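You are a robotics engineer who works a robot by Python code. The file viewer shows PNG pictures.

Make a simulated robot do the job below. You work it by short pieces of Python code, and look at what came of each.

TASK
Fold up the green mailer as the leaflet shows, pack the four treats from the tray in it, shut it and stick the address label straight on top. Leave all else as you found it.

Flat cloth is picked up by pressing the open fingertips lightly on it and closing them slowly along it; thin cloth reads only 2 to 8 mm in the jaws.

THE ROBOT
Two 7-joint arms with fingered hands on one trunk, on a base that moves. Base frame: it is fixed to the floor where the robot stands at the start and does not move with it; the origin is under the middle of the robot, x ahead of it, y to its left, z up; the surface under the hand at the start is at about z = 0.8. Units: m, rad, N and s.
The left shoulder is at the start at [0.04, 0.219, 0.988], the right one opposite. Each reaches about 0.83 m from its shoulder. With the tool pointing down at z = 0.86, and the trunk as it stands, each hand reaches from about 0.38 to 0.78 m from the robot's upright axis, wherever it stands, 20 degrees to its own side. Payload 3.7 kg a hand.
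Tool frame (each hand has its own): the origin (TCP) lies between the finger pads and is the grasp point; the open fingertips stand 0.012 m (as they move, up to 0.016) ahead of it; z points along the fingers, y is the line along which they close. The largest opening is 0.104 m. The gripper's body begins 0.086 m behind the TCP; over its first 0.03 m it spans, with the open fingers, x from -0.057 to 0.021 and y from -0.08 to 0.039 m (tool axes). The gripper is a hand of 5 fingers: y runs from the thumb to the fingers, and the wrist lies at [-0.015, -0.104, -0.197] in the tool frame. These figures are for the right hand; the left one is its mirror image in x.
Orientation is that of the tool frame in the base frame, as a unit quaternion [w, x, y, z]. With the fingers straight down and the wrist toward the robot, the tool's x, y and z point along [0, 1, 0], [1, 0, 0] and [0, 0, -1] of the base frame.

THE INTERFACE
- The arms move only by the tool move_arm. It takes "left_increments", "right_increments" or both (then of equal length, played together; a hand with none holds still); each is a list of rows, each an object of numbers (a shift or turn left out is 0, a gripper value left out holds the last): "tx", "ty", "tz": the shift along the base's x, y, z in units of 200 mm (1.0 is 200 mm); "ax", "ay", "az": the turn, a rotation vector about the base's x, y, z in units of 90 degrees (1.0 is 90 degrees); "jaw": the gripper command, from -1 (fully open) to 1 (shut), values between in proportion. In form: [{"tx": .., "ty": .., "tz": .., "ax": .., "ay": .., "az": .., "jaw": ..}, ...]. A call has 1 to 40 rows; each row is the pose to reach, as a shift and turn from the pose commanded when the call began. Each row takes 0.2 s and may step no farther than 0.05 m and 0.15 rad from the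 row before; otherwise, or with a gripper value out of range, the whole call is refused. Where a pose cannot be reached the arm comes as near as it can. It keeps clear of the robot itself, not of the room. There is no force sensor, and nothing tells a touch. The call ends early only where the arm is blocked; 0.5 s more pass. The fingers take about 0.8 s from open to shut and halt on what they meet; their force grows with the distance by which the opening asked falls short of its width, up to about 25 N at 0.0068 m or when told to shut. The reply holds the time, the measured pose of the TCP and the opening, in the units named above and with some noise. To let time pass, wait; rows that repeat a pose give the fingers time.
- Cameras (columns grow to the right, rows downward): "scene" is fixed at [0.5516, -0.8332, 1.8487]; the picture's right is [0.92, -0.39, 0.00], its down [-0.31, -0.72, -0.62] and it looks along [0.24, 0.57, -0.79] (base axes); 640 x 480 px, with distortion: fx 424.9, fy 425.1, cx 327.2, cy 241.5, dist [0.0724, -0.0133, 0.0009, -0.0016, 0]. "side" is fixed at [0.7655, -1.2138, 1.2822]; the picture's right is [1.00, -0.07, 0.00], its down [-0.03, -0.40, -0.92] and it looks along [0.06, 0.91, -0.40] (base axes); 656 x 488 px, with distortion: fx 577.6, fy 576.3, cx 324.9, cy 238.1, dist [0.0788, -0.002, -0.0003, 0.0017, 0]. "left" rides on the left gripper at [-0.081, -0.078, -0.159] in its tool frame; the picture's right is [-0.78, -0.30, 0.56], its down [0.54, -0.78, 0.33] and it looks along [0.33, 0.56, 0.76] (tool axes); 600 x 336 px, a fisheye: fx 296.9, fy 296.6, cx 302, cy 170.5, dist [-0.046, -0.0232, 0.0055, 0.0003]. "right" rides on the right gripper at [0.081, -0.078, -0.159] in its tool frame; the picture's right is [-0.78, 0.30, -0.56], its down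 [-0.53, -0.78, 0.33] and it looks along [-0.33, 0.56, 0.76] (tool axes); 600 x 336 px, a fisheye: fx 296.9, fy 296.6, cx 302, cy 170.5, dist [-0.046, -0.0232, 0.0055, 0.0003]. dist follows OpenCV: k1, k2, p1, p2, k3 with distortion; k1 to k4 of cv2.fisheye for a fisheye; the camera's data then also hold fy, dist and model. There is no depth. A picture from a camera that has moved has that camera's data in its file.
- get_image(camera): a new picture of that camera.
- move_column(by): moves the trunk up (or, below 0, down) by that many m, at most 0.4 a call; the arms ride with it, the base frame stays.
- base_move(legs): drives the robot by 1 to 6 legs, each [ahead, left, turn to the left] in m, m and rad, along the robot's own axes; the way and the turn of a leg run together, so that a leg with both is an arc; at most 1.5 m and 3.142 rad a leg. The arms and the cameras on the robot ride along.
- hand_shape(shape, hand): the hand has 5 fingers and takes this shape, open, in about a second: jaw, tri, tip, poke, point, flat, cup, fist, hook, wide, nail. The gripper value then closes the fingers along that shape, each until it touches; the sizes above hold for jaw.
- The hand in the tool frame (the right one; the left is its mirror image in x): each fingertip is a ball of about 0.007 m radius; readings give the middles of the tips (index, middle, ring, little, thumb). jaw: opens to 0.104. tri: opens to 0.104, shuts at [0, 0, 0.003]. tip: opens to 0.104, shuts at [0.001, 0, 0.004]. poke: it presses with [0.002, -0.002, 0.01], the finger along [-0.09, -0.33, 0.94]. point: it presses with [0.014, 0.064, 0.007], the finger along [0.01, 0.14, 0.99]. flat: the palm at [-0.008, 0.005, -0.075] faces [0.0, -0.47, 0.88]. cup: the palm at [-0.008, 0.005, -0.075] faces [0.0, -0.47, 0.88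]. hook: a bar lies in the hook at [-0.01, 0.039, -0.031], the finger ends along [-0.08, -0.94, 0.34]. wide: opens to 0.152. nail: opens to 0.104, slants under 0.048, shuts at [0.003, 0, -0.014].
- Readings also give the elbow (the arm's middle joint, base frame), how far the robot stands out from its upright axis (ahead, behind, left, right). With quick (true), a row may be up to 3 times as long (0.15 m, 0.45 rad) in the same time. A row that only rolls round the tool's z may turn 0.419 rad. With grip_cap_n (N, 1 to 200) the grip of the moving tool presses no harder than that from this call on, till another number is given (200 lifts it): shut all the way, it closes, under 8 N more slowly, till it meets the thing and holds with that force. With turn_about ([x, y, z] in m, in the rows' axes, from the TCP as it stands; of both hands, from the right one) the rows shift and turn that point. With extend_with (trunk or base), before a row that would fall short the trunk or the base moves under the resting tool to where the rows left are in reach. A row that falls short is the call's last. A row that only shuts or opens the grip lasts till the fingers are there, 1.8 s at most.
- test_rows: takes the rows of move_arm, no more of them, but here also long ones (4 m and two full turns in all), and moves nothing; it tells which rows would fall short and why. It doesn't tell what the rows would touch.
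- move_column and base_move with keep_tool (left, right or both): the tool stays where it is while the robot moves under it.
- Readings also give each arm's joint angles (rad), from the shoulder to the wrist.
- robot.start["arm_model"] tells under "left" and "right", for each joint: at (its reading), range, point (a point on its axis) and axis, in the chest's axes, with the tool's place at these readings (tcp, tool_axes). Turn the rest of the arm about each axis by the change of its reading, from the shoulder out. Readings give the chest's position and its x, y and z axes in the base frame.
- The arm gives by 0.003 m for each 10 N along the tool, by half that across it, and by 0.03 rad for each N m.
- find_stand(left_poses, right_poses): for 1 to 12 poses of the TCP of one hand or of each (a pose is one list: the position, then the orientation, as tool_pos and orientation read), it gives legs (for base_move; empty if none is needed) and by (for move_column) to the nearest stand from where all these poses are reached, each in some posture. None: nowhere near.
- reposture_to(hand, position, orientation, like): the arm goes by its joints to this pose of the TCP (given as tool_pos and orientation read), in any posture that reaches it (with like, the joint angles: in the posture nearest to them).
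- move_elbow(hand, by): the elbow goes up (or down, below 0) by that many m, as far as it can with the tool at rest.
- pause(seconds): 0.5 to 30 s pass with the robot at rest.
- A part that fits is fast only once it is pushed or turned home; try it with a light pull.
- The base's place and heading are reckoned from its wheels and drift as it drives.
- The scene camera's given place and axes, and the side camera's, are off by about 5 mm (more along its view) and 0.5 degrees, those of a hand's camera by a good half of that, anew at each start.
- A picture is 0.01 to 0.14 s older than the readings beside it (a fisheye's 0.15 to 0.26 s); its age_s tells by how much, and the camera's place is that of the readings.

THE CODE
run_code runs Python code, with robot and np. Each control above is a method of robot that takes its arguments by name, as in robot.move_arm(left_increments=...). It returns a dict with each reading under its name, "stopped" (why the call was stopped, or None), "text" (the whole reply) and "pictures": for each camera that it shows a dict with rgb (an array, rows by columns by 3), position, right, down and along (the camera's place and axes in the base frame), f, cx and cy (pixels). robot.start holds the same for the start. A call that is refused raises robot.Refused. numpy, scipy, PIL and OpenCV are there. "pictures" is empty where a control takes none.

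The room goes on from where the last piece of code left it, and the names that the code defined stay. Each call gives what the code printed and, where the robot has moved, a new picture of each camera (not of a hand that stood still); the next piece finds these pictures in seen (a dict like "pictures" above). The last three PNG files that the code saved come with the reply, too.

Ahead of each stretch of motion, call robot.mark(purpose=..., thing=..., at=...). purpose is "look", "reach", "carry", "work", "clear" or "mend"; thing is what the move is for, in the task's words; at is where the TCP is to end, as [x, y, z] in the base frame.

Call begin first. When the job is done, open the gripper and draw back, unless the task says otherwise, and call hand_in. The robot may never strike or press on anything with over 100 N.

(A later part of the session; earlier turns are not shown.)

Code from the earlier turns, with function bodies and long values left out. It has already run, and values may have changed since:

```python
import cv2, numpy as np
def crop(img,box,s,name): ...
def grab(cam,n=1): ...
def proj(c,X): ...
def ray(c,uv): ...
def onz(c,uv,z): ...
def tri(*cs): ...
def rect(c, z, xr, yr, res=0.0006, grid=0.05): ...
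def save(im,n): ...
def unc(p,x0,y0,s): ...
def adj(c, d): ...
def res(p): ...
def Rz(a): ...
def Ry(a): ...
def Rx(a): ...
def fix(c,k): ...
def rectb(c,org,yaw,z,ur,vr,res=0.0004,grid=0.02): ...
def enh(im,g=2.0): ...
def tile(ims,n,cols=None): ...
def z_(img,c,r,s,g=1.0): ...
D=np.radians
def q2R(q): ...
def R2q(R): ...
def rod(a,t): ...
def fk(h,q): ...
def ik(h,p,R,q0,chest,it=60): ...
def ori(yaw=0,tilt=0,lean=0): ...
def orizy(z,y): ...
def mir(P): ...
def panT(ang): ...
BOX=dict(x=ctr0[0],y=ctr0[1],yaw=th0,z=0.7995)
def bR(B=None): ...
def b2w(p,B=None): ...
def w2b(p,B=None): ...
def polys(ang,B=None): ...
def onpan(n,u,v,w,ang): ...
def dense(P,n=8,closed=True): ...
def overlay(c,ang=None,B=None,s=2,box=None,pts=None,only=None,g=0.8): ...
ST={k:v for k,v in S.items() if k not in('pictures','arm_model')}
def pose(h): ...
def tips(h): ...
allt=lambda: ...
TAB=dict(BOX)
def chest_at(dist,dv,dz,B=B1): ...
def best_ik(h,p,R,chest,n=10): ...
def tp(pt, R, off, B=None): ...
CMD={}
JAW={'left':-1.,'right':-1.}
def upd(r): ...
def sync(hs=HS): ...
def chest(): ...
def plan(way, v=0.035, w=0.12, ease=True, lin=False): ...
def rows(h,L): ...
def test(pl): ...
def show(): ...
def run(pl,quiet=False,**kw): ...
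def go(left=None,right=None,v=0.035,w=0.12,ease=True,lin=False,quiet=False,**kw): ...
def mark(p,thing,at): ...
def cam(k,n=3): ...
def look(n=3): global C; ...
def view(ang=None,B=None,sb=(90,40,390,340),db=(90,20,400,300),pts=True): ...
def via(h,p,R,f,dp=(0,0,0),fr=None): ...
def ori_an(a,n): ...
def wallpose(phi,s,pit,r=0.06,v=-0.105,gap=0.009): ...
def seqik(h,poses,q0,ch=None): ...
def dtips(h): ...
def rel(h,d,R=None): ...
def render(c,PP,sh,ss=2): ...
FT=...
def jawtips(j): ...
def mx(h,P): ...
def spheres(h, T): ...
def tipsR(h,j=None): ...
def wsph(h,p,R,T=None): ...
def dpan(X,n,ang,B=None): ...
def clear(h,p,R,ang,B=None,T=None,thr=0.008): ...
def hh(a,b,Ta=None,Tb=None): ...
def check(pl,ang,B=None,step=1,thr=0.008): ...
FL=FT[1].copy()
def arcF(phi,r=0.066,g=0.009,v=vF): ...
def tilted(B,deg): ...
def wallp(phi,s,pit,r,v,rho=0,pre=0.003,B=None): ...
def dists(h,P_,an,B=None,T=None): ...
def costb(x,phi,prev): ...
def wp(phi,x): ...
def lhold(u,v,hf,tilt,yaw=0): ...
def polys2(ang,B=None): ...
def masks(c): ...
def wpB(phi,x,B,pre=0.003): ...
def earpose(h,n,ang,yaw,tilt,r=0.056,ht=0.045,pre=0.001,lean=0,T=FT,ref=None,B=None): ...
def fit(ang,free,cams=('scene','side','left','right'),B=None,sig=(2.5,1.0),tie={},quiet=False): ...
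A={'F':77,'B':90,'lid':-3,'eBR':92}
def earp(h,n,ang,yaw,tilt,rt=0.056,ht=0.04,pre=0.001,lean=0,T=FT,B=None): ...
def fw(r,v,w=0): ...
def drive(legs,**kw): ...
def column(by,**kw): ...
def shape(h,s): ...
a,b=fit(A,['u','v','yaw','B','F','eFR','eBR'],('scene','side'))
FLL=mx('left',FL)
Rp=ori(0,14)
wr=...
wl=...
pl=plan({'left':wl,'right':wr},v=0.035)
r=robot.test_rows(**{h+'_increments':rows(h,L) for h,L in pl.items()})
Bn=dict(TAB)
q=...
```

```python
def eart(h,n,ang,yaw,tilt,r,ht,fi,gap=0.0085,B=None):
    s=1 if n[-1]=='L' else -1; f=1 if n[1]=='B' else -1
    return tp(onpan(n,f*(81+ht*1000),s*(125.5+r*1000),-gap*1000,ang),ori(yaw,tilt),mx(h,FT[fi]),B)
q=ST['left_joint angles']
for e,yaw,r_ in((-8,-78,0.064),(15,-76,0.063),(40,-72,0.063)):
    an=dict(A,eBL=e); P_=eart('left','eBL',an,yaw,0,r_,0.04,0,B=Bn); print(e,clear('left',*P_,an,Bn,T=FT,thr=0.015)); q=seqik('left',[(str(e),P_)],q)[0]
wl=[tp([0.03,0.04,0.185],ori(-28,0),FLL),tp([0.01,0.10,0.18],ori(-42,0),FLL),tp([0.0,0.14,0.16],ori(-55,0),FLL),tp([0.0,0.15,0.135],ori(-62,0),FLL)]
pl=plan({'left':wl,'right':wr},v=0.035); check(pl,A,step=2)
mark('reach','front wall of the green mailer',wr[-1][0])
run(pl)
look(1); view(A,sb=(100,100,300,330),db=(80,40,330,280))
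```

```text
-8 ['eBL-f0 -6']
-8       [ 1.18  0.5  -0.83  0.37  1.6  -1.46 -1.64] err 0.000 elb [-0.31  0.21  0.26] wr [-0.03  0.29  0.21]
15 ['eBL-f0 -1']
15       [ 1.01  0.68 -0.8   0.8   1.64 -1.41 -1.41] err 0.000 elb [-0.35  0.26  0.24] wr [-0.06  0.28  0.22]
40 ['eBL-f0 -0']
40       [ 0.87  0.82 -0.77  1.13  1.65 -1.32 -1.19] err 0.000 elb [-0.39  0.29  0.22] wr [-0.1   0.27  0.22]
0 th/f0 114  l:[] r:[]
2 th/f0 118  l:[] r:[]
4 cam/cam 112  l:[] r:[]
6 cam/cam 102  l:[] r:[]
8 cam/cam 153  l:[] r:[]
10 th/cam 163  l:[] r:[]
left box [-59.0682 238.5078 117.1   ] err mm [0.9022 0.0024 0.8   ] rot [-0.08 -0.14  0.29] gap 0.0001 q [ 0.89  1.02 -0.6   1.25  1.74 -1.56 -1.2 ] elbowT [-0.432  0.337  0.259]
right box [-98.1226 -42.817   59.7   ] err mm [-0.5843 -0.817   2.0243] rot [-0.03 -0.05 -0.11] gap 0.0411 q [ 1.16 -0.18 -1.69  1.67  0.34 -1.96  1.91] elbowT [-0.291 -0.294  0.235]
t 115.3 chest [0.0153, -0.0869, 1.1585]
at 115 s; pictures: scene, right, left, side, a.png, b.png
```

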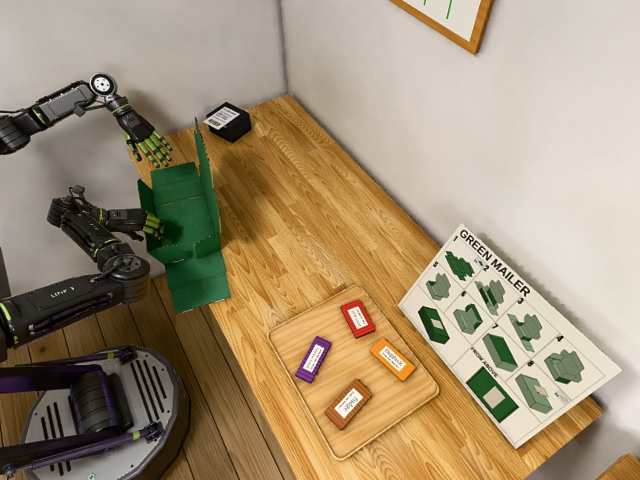

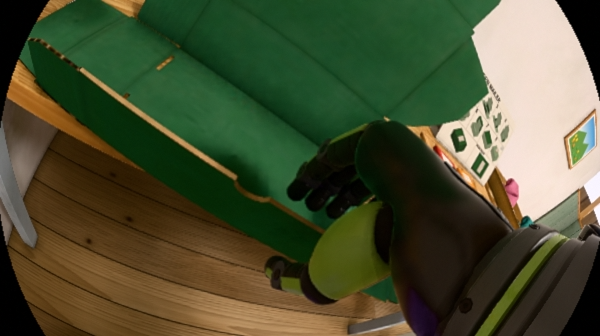

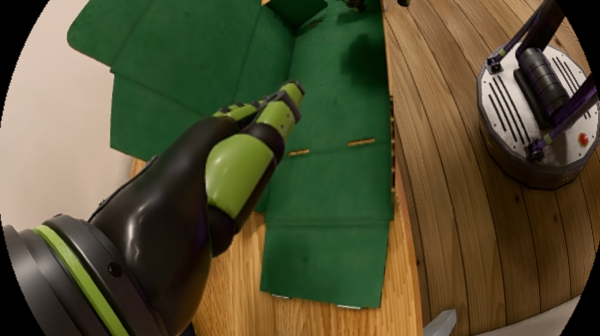

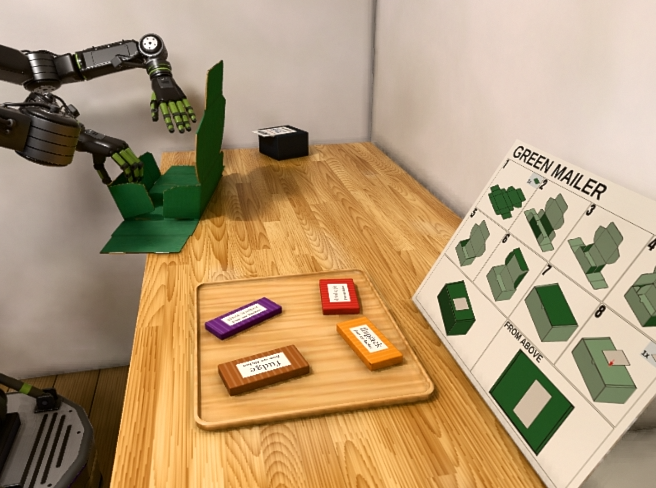

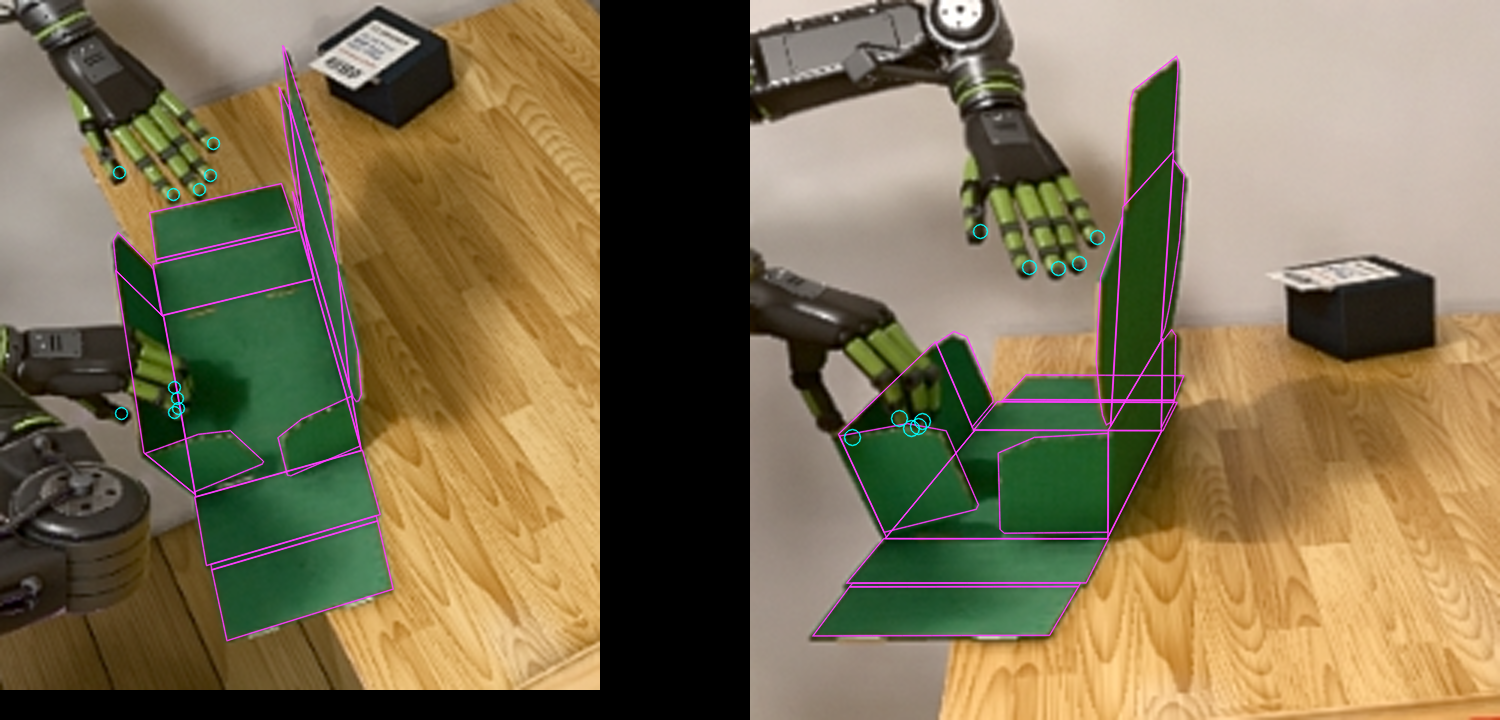

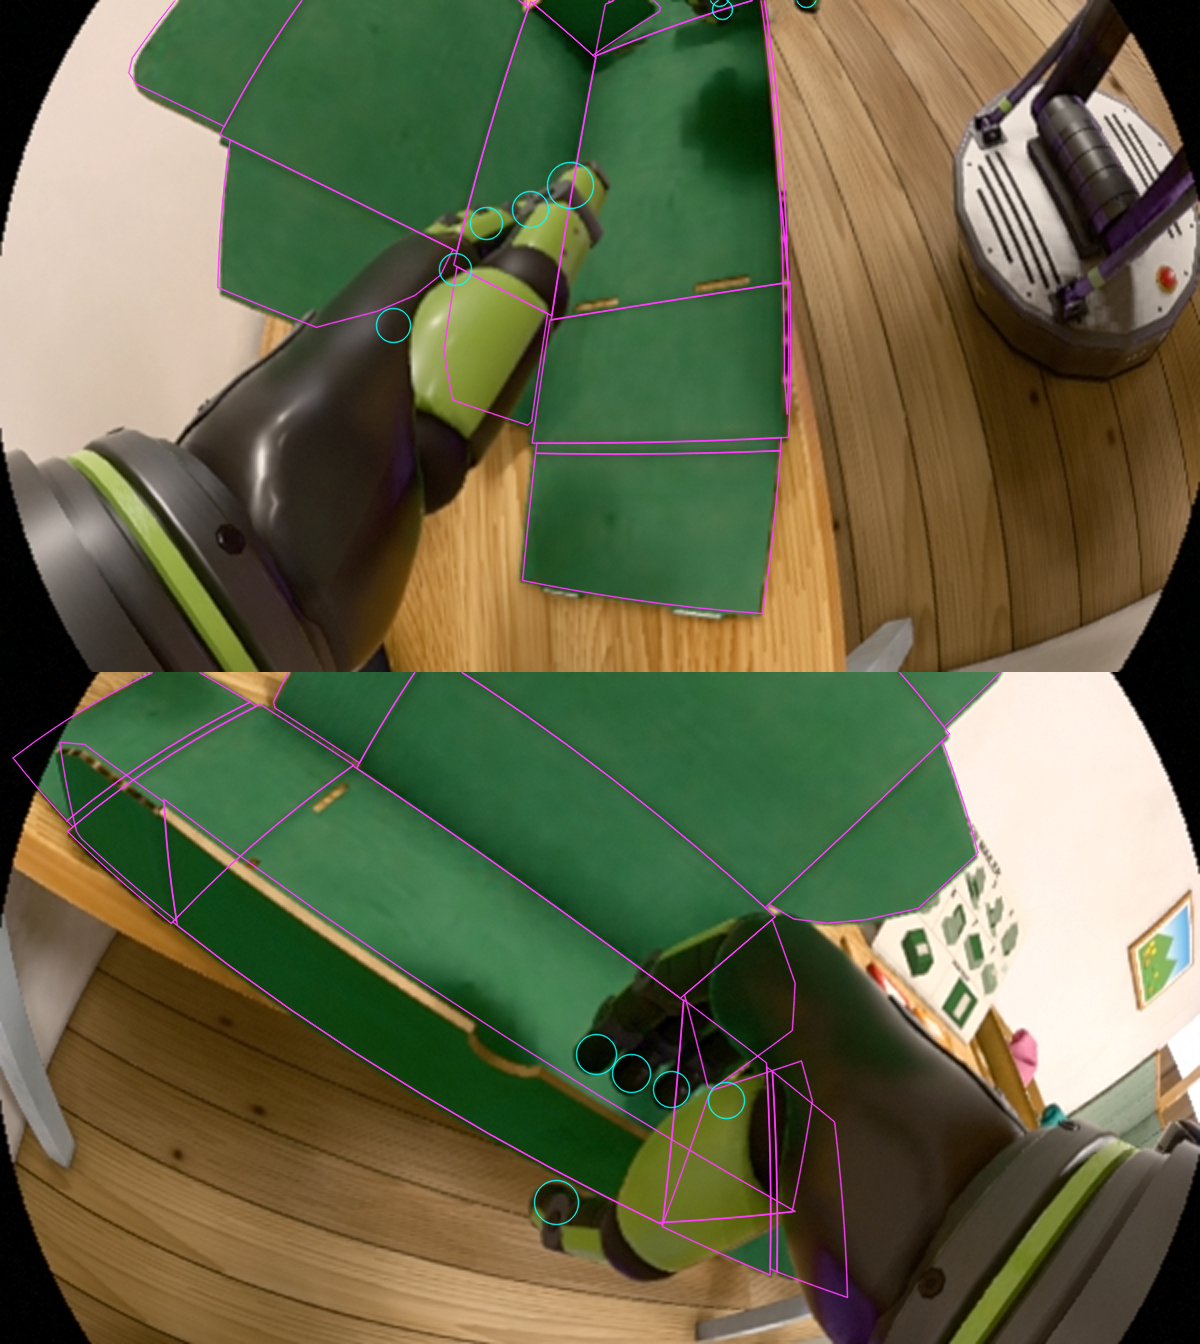

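```python
A['F']=73
def grip(h,j,cap=None,n=1):
    kw={} if cap is None else {'grip_cap_n':cap}
    r=robot.move_arm(**{h+'_increments':[{'jaw':float(j)}]*n},**kw); upd(r); JAW[h]=j; print(h,'gap',ST[h+'_finger_gap']); return r
grip('right',1,10)
pb=w2b(CMD['right'][0]); Rb=bR().T@CMD['right'][1]
tgt=tp(pb+[0,0,0.001],Rb,[0,0,0],Bn)
mark('carry','green mailer',tgt[0])
go(right=[tgt],v=0.015,w=0.03)
look(1); a,b=fit(A,['u','v','yaw','B','F'],B=Bn); view(a,b,sb=(100,120,320,360),db=(60,40,330,300))
```

```text
right gap 0.0
left box [-58.8528 238.2187 117.3   ] err mm [ 1.1176 -0.2867  1.    ] rot [-0.08 -0.14  0.29] gap 0.0001 q [ 0.89  1.02 -0.6   1.25  1.74 -1.57 -1.21] elbowT [-0.429  0.334  0.258]
right box [ -59.558  -171.2775   59.5   ] err mm [-0.2356 -2.59    0.8243] rot [ 0.1  -0.09 -0.12] gap 0.0 q [ 1.21  0.34 -1.74  2.16  0.26 -1.74  1.78] elbowT [-0.29  -0.456  0.249]
t 120.1 chest [0.0158, -0.0881, 1.1592]
cost 110 {'B': '87.3(0)', 'F': '74.0(0)'} T mm [-109.7 -106.1    0. ] yaw 0.27 pitch 0.0 roll 0.0
at 120 s; pictures: scene, right, side, a.png, b.png
```

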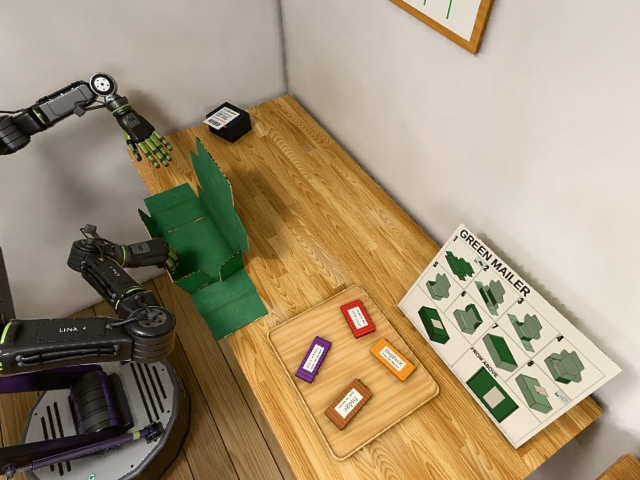

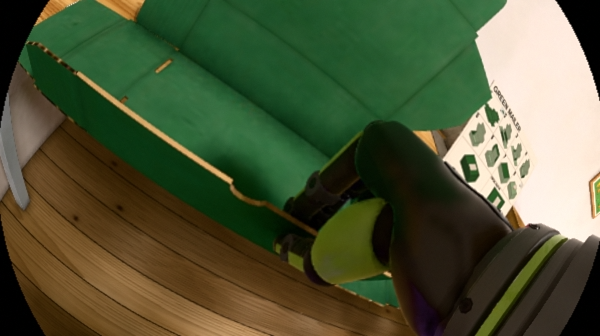

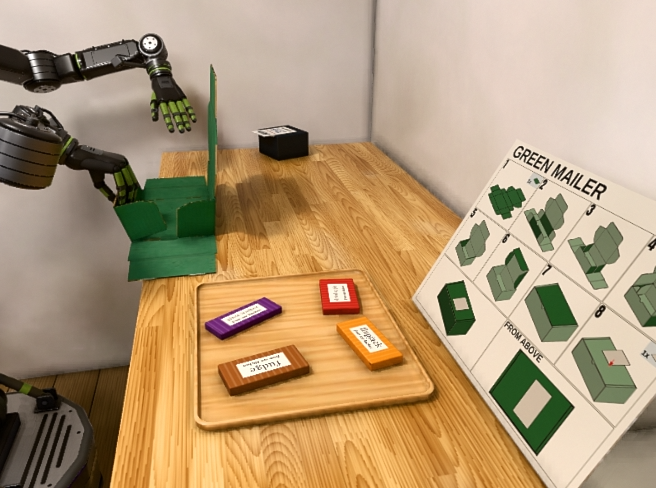

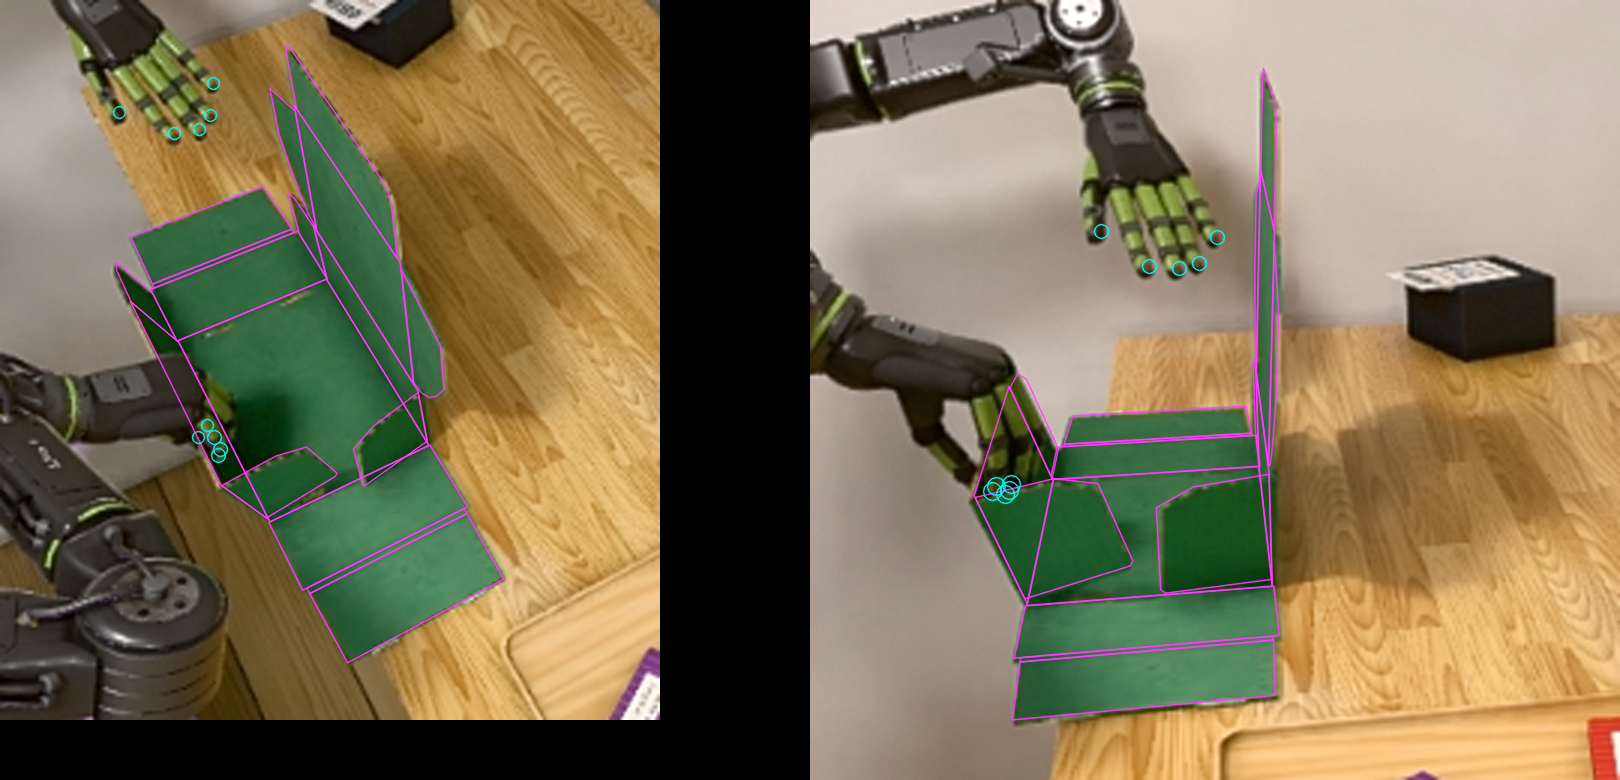

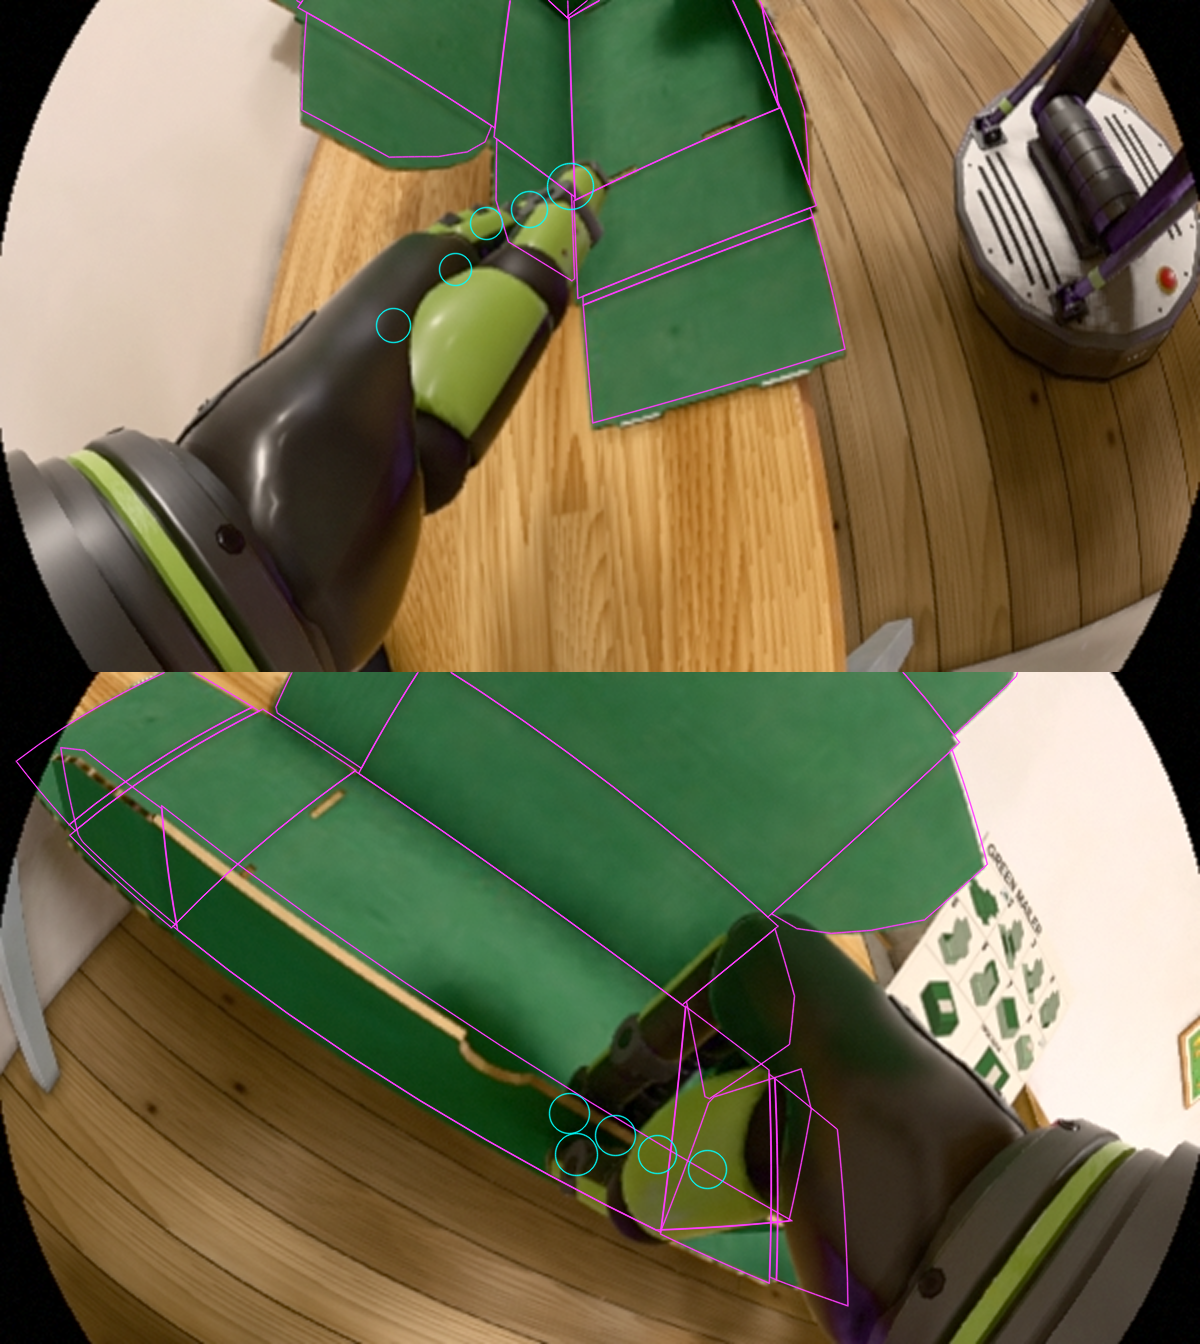

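```python
BOX.update(b)
print(BOX,A)
import inspect
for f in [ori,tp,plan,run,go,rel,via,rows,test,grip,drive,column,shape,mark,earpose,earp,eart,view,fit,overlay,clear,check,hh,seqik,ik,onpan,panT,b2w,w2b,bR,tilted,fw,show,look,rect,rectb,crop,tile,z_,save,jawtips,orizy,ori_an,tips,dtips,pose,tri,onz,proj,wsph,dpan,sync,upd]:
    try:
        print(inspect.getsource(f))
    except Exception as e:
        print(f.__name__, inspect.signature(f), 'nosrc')
```

```text
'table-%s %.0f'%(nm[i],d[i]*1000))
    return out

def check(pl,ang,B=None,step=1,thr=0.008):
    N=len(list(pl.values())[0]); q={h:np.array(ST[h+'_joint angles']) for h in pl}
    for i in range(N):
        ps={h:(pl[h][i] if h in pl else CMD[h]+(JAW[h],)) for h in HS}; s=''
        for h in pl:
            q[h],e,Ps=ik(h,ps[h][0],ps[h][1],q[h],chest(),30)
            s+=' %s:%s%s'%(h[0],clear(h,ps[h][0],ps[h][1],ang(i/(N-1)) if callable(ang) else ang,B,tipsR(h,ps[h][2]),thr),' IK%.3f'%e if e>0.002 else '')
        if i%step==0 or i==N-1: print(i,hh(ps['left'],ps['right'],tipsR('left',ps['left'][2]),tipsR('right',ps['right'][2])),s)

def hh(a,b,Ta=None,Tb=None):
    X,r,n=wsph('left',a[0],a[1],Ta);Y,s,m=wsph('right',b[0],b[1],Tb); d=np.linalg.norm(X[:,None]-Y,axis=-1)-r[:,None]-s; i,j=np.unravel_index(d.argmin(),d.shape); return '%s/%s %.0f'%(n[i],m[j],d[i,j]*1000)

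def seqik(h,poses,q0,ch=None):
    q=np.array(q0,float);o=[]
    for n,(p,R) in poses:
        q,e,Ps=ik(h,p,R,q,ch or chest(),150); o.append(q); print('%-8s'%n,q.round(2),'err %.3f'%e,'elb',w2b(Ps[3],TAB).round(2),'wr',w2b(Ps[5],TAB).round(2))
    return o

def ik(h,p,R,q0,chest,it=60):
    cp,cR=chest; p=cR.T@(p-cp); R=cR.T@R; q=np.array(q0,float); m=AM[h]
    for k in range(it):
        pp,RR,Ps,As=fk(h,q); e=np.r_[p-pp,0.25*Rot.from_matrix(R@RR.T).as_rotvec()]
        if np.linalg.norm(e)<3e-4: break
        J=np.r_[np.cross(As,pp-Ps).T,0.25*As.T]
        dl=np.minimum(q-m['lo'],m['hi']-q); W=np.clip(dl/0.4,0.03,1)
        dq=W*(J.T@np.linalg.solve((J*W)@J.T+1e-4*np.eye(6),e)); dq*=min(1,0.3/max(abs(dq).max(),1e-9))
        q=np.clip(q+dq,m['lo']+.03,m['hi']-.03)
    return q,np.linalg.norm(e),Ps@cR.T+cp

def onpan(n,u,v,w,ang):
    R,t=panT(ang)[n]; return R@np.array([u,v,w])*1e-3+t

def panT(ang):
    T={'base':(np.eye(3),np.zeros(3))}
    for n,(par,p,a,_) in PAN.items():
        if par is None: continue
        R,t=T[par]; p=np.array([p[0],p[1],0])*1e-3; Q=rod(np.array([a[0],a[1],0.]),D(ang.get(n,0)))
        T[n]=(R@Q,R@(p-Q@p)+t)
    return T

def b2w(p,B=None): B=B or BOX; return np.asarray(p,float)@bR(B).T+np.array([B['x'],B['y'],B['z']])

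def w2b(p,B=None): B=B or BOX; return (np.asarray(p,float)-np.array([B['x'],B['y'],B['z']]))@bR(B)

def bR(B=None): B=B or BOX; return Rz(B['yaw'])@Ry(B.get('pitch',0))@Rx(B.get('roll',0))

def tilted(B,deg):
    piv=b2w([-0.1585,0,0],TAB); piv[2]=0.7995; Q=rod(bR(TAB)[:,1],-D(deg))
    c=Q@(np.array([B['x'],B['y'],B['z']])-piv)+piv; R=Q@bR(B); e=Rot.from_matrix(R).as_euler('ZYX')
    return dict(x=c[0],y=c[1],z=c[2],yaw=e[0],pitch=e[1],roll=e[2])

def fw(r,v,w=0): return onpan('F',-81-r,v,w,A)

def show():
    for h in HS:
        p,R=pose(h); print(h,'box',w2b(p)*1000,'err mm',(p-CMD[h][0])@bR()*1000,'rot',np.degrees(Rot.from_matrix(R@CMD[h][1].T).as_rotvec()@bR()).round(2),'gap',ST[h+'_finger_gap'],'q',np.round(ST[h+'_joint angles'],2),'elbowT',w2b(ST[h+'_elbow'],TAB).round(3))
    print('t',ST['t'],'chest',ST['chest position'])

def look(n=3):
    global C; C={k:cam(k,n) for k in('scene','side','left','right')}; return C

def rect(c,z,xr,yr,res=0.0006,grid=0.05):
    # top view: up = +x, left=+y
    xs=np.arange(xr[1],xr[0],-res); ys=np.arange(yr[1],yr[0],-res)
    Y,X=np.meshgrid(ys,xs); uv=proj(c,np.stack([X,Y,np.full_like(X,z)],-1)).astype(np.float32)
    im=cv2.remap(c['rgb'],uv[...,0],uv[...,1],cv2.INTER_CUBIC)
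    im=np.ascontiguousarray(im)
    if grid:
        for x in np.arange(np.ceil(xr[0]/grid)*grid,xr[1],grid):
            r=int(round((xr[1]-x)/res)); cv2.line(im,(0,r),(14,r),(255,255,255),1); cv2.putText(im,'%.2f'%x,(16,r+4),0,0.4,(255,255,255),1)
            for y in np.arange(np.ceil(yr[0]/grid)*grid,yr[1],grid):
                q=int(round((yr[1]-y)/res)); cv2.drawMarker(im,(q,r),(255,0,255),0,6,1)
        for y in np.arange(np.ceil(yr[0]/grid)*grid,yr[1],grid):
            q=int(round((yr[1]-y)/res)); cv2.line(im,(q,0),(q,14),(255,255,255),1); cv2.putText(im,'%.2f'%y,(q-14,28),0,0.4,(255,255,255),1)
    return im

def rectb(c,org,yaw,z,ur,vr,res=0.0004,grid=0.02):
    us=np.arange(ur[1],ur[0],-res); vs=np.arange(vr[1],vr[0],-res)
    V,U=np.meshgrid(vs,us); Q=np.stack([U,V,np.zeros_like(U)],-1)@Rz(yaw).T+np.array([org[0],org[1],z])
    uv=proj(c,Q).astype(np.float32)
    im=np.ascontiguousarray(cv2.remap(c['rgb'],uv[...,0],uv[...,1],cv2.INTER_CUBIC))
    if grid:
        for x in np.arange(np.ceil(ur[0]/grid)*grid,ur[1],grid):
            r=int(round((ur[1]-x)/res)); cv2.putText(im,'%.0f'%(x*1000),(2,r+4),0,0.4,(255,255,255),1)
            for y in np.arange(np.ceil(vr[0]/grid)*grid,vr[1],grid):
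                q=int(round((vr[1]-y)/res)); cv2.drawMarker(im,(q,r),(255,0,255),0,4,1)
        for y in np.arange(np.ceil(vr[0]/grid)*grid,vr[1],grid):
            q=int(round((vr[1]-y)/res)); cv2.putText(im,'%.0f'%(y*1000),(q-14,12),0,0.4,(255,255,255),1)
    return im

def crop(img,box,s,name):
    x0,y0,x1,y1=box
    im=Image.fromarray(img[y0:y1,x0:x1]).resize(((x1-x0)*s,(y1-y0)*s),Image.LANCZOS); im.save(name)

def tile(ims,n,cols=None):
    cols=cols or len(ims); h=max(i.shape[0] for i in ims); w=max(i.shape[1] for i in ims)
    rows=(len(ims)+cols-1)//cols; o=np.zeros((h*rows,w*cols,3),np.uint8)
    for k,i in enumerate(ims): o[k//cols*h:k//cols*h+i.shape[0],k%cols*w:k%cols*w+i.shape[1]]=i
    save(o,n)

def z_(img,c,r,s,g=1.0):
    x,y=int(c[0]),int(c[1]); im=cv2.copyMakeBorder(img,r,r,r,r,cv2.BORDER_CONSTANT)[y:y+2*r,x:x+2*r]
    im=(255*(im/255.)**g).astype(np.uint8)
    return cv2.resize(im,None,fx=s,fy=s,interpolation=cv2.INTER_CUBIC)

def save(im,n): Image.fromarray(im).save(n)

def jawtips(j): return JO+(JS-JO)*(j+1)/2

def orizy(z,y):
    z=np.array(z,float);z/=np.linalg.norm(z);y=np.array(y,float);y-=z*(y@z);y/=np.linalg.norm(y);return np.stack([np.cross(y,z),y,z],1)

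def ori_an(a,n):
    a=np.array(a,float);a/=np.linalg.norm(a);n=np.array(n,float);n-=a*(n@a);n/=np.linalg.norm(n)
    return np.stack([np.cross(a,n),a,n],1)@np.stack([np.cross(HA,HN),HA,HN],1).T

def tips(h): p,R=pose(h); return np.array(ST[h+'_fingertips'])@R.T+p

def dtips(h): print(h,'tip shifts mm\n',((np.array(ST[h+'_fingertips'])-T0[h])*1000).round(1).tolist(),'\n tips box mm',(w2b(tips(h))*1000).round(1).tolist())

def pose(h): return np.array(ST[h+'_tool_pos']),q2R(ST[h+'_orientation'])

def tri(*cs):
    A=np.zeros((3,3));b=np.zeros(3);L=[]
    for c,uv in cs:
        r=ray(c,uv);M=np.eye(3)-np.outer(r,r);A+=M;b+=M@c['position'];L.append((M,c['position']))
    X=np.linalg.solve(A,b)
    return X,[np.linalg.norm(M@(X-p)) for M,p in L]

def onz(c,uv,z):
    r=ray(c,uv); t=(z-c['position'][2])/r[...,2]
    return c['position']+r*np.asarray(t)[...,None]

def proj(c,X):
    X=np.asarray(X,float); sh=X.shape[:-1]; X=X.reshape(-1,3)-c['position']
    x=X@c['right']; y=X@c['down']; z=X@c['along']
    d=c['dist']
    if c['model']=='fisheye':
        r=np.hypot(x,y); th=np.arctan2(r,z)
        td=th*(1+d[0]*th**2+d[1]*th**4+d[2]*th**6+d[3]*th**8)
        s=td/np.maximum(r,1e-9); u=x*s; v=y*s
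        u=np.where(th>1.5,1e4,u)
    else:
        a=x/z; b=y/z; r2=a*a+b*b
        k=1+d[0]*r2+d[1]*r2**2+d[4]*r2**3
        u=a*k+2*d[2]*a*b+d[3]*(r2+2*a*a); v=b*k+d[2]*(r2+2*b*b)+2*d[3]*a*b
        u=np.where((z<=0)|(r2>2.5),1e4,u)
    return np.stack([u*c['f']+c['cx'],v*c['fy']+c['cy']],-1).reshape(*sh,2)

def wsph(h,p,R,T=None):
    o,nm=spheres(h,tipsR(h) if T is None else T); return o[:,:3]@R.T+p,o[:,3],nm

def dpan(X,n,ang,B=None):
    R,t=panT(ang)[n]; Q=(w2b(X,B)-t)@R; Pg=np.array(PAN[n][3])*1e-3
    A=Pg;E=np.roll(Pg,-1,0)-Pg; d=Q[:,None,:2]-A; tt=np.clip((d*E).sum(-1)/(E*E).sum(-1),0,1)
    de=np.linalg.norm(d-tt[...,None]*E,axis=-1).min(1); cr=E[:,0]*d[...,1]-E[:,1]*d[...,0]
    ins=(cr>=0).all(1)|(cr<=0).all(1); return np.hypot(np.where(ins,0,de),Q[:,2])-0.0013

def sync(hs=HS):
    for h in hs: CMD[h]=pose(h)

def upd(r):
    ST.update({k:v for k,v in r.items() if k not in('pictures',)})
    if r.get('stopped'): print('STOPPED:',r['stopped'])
at 120 s; pictures: none, as the robot has not moved
```

```python
look(3); show(); view(A); tile([C['scene']['rgb'],C['side']['rgb']],'c.png')
```

```text
left box [-10.7536 356.3343 117.3   ] err mm [ 1.0369 -0.5062  1.    ] rot [-0.11 -0.12  0.29] gap 0.0001 q [ 0.89  1.02 -0.6   1.25  1.74 -1.57 -1.21] elbowT [-0.429  0.334  0.258]
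right box [-94.0285 -44.6058  59.5   ] err mm [-0.7531 -2.4892  0.8243] rot [ 0.08 -0.1  -0.12] gap 0.0 q [ 1.21  0.34 -1.74  2.16  0.26 -1.74  1.78] elbowT [-0.29  -0.456  0.249]
t 120.1 chest [0.0158, -0.0881, 1.1592]
at 120 s; pictures: a.png, b.png, c.png
```

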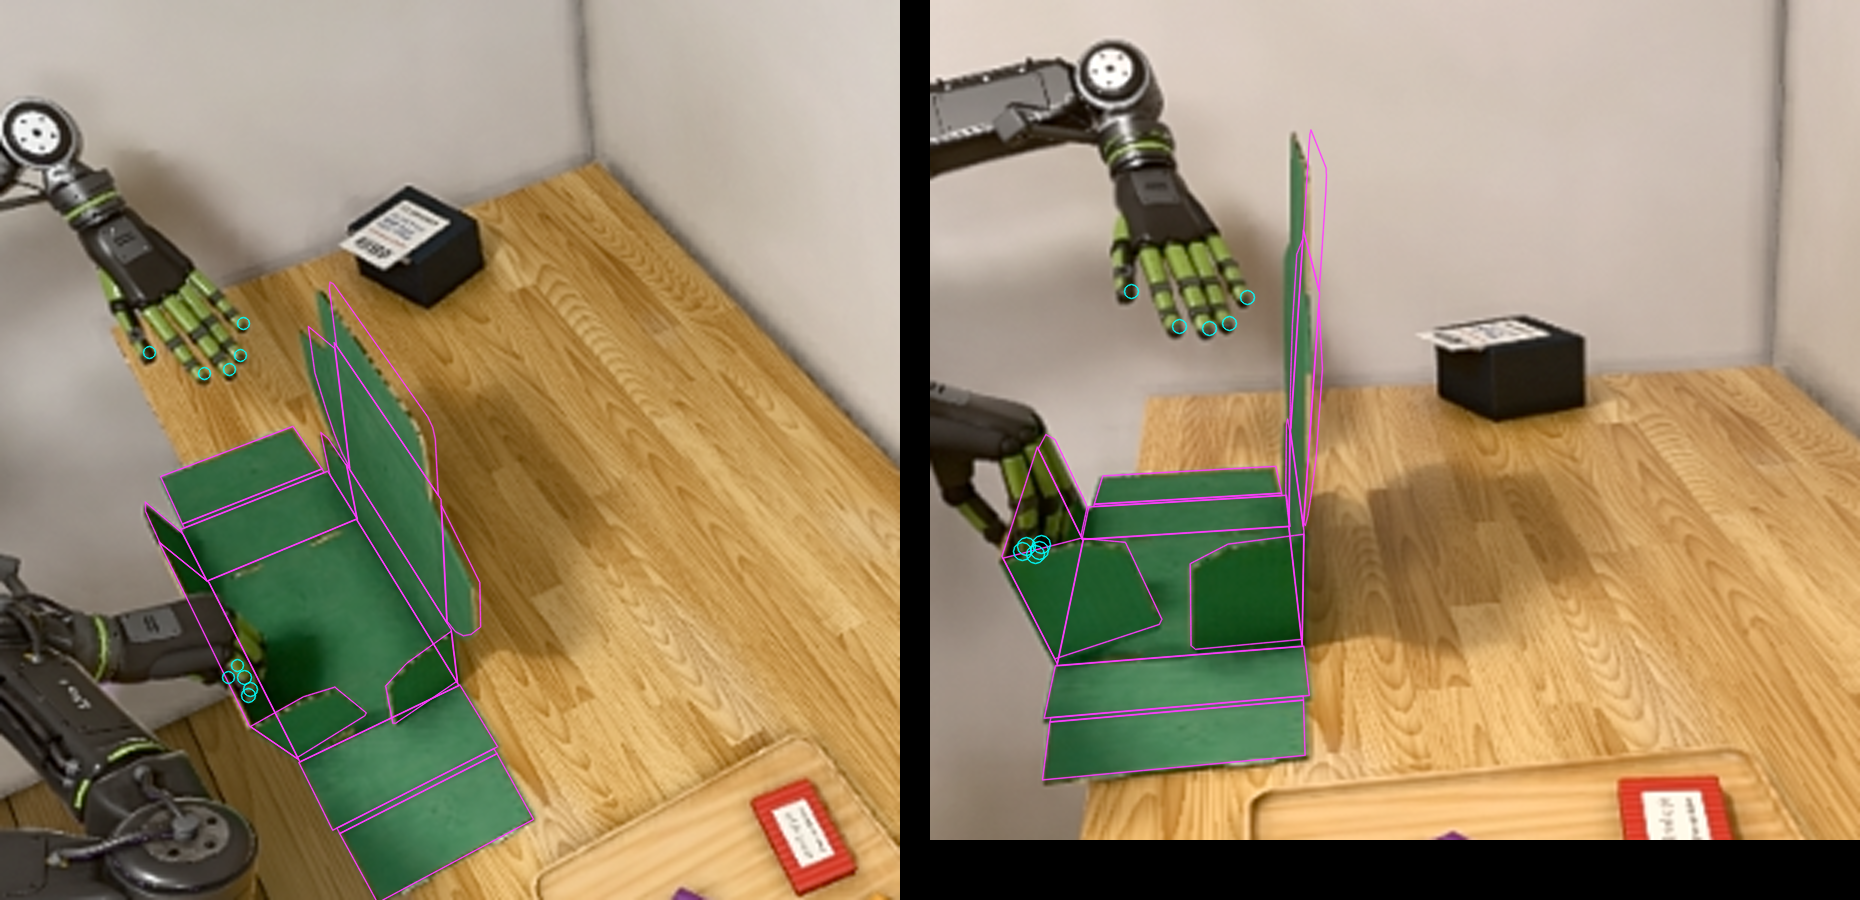

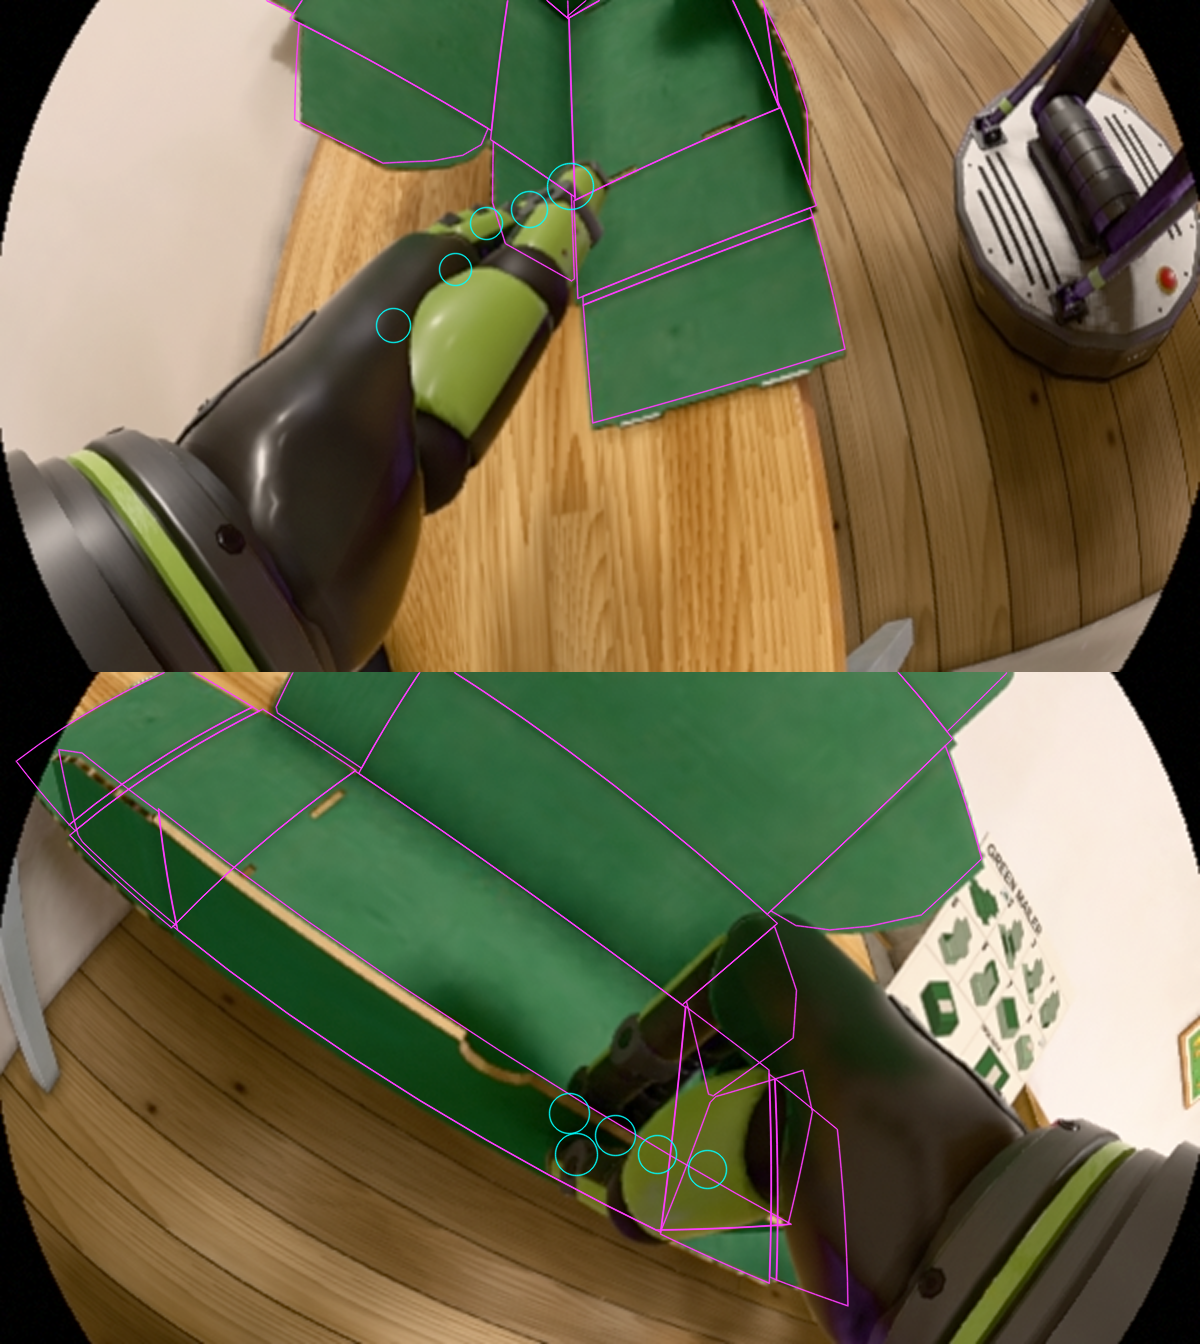

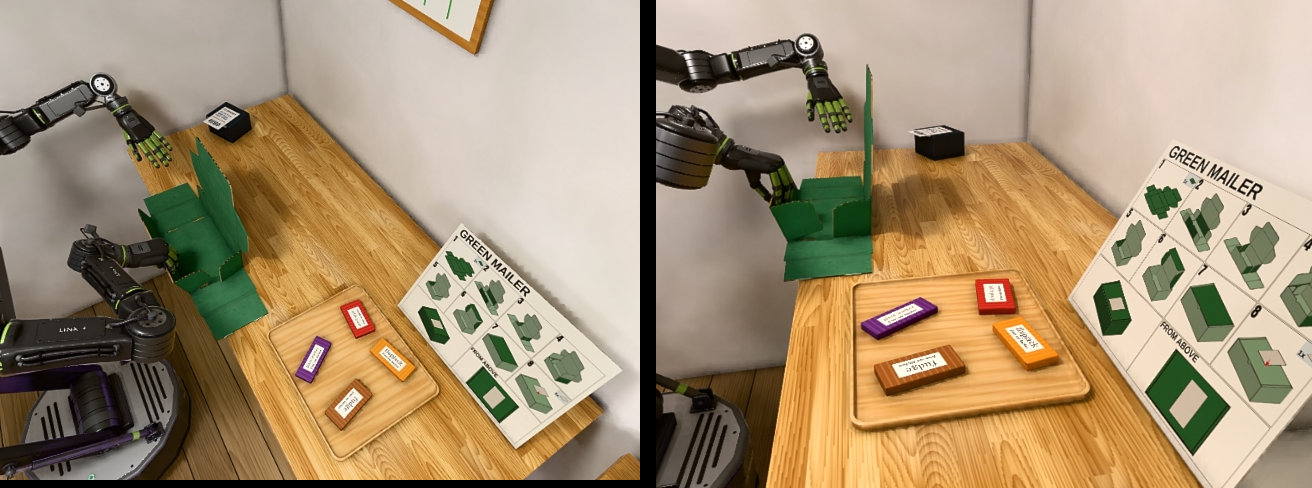

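```python
a,b=fit(A,['B','lid','F'],('scene','side')); A.update({k:round(v,1) for k,v in a.items()}); print(A)
Rh=ori(12,0); PH=np.array([0.012,-0.012,0.0085])
def an_(**k): d=dict(A); d.update(k); return d
wr=[(CMD['right'][0]+bR()@np.array([-0.002,0,0.006]),CMD['right'][1],0.25),
    tp([-0.103,-0.042,0.103],ori(2,11),[0,0,0])+(0.1,),
    tp([-0.04,-0.025,0.106],ori(8,4),[0,0,0])+(0.1,),
    tp(PH+[-0.004,0,0.045],Rh,[0,0,0])+(0.1,),
    tp(PH+[0,0,0.008],Rh,[0,0,0])+(0.1,)]
E0=eart('left','eBL',an_(eBL=-8),-78,0,0.063,0.04,0)
print('E0',w2b(E0[0]))
wl=[via('left',E0[0],E0[1],0.05),
    (b2w(w2b(E0[0])+[-0.06,0.065,0.06]),via('left',*E0,0.4)[1]),
    (b2w(w2b(E0[0])+[-0.02,0.055,0.025]),via('left',*E0,0.8)[1]),
    (b2w(w2b(E0[0])+[0.002,0.035,0.008]),E0[1]),E0]
pl=plan({'left':wl,'right':wr},v=0.03); check(pl,A); test(pl)
```

```text
cost 44 {'B': '85.6(0)', 'lid': '-0.1(0)', 'F': '74.2(0)'} T mm [-109.7 -106.1    0. ] yaw 0.27 pitch 0.0 roll 0.0
{'F': 74.2, 'B': 85.6, 'lid': -0.1, 'eBR': 76.0, 'eFR': 86.0}
E0 [0.0921 0.2826 0.016 ]
0 th/cam 279  l:[] r:['F-th 3']
1 th/cam 285  l:[] r:[]
2 f0/f0 293  l:[] r:[]
3 f0/f0 294  l:[] r:[]
4 f0/f0 276  l:[] r:[]
5 f0/f0 259  l:[] r:[]
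6 f0/f0 239  l:[] IK0.024 r:[]
7 f1/f0 218  l:[] IK0.037 r:[]
8 f1/f0 192  l:[] IK0.013 r:[]
9 f0/f0 176  l:['eBL-f0 4'] r:['base-f1 4', 'table-f1 6']
TEST 10 rows: left hand would fall short: row 8 (row 8: the arm is stretched; short by 0.013 m and 0.0 rad; another posture of the arm reaches the last pose; with extend_with the robot looks for a place from which the rows are in reach)
left fingertips at the last pose, as now bent (base frame): [[0.58, 0.227, 0.839], [0.605, 0.222, 0.838], [0.62, 0.24, 0.838], [0.635, 0.266, 0.854], [0.54, 0.25, 0.865]]
right fingertips at the last pose, as now bent (base frame): [[0.521, 0.022, 0.815], [0.528, 0.005, 0.816], [0.533, -0.011, 0.819], [0.538, -0.025, 0.831], [0.511, 0.011, 0.816]]
at 120 s; pictures: scene, side
```

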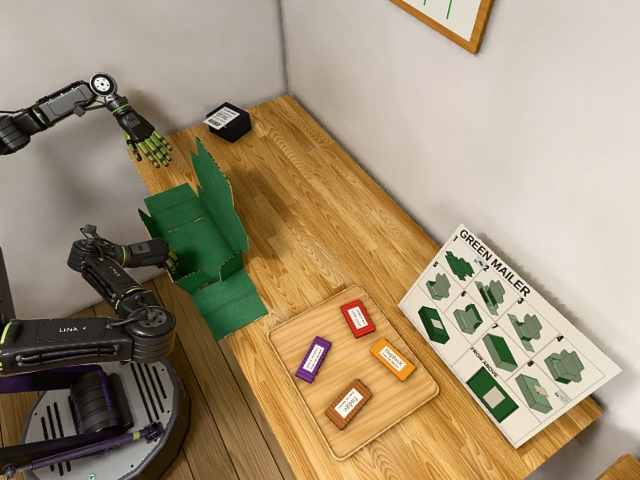

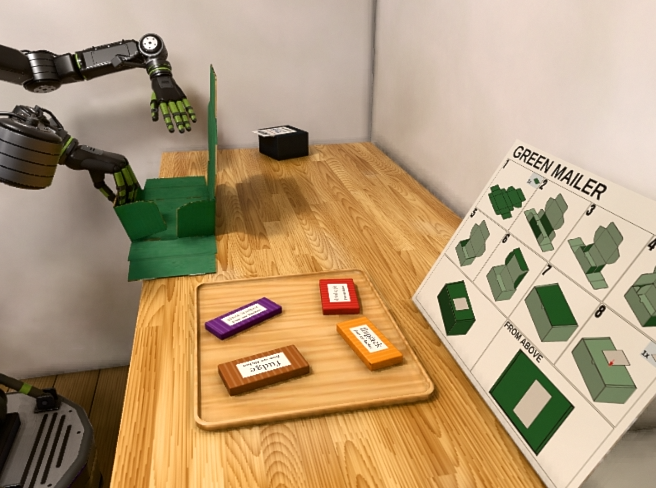

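```python
IX=mx('left',FT[0])
def ix(p,yaw,tilt=0,lean=0): return tp(p,ori(yaw,tilt,lean),IX)
print(w2b(tips('left')[0]))
wl=[ix(w2b(tips('left')[0])+[0.004,-0.002,-0.004],-72),
    ix([0.042,0.236,0.098],-69),
    ix([0.080,0.226,0.062],-66),
    ix([0.103,0.212,0.047],-66),
    ix([0.105,0.192,0.041],-70)]
pl=plan({'left':wl,'right':wr},v=0.028); check(pl,A); test(pl)
EB=[eart('left','eBL',an_(eBL=15),-74,0,0.063,0.04,0),eart('left','eBL',an_(eBL=40),-72,0,0.063,0.04,0)]
for e,y in((70,-64),(95,-60),(115,-55),(132,-52)):
    P_,c=earp('left','eBL',an_(eBL=e),y,0,0.06); EB.append(P_); print(e,c)
for e,P_ in zip((15,40,70,95,115,132),EB): print(e,w2b(P_[0]).round(3),clear('left',*P_,an_(eBL=e)),hh(P_,wr[-1][:2],None,jawtips(0.1)))
```

```text
[0.0057 0.2642 0.1387]
0 th/cam 280  l:[] r:['F-th 3']
1 th/cam 285  l:[] r:[]
2 f0/f0 283  l:[] r:[]
3 f0/f0 279  l:[] r:[]
4 f0/f0 267  l:[] r:[]
5 f0/f0 251  l:[] r:[]
6 f0/f0 237  l:[] r:[]
7 f0/f0 219  l:[] r:[]
8 f0/f0 205  l:[] r:[]
9 f0/f0 190  l:[] r:[]
10 f0/f0 182  l:['eBL-f0 7'] r:['base-f1 4', 'table-f1 6']
TEST 11 rows: every row is in reach
left fingertips at the last pose, as now bent (base frame): [[0.582, 0.233, 0.842], [0.608, 0.232, 0.841], [0.621, 0.251, 0.841], [0.632, 0.279, 0.857], [0.539, 0.25, 0.868]]
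right fingertips at the last pose, as now bent (base frame): [[0.521, 0.022, 0.815], [0.528, 0.005, 0.816], [0.533, -0.011, 0.819], [0.538, -0.025, 0.831], [0.511, 0.011, 0.816]]
70 f0 r63 h41
95 f1 r57 h39
115 f1 r56 h39
132 f1 r57 h39
15 [0.06  0.284 0.018] ['eBL-f0 -1'] f1/f0 171
40 [0.031 0.274 0.02 ] ['eBL-f0 1'] f1/f0 158
70 [-0.005  0.245  0.023] ['eBL-f0 1'] f1/f0 135
95 [-0.036  0.215  0.025] ['eBL-f1 -1'] f1/f0 111
115 [-0.041  0.189  0.024] ['eBL-f1 -0'] f1/f0 92
132 [-0.038  0.17   0.024] ['eBL-f1 -0'] f1/f0 75
at 120 s; pictures: scene, side
```

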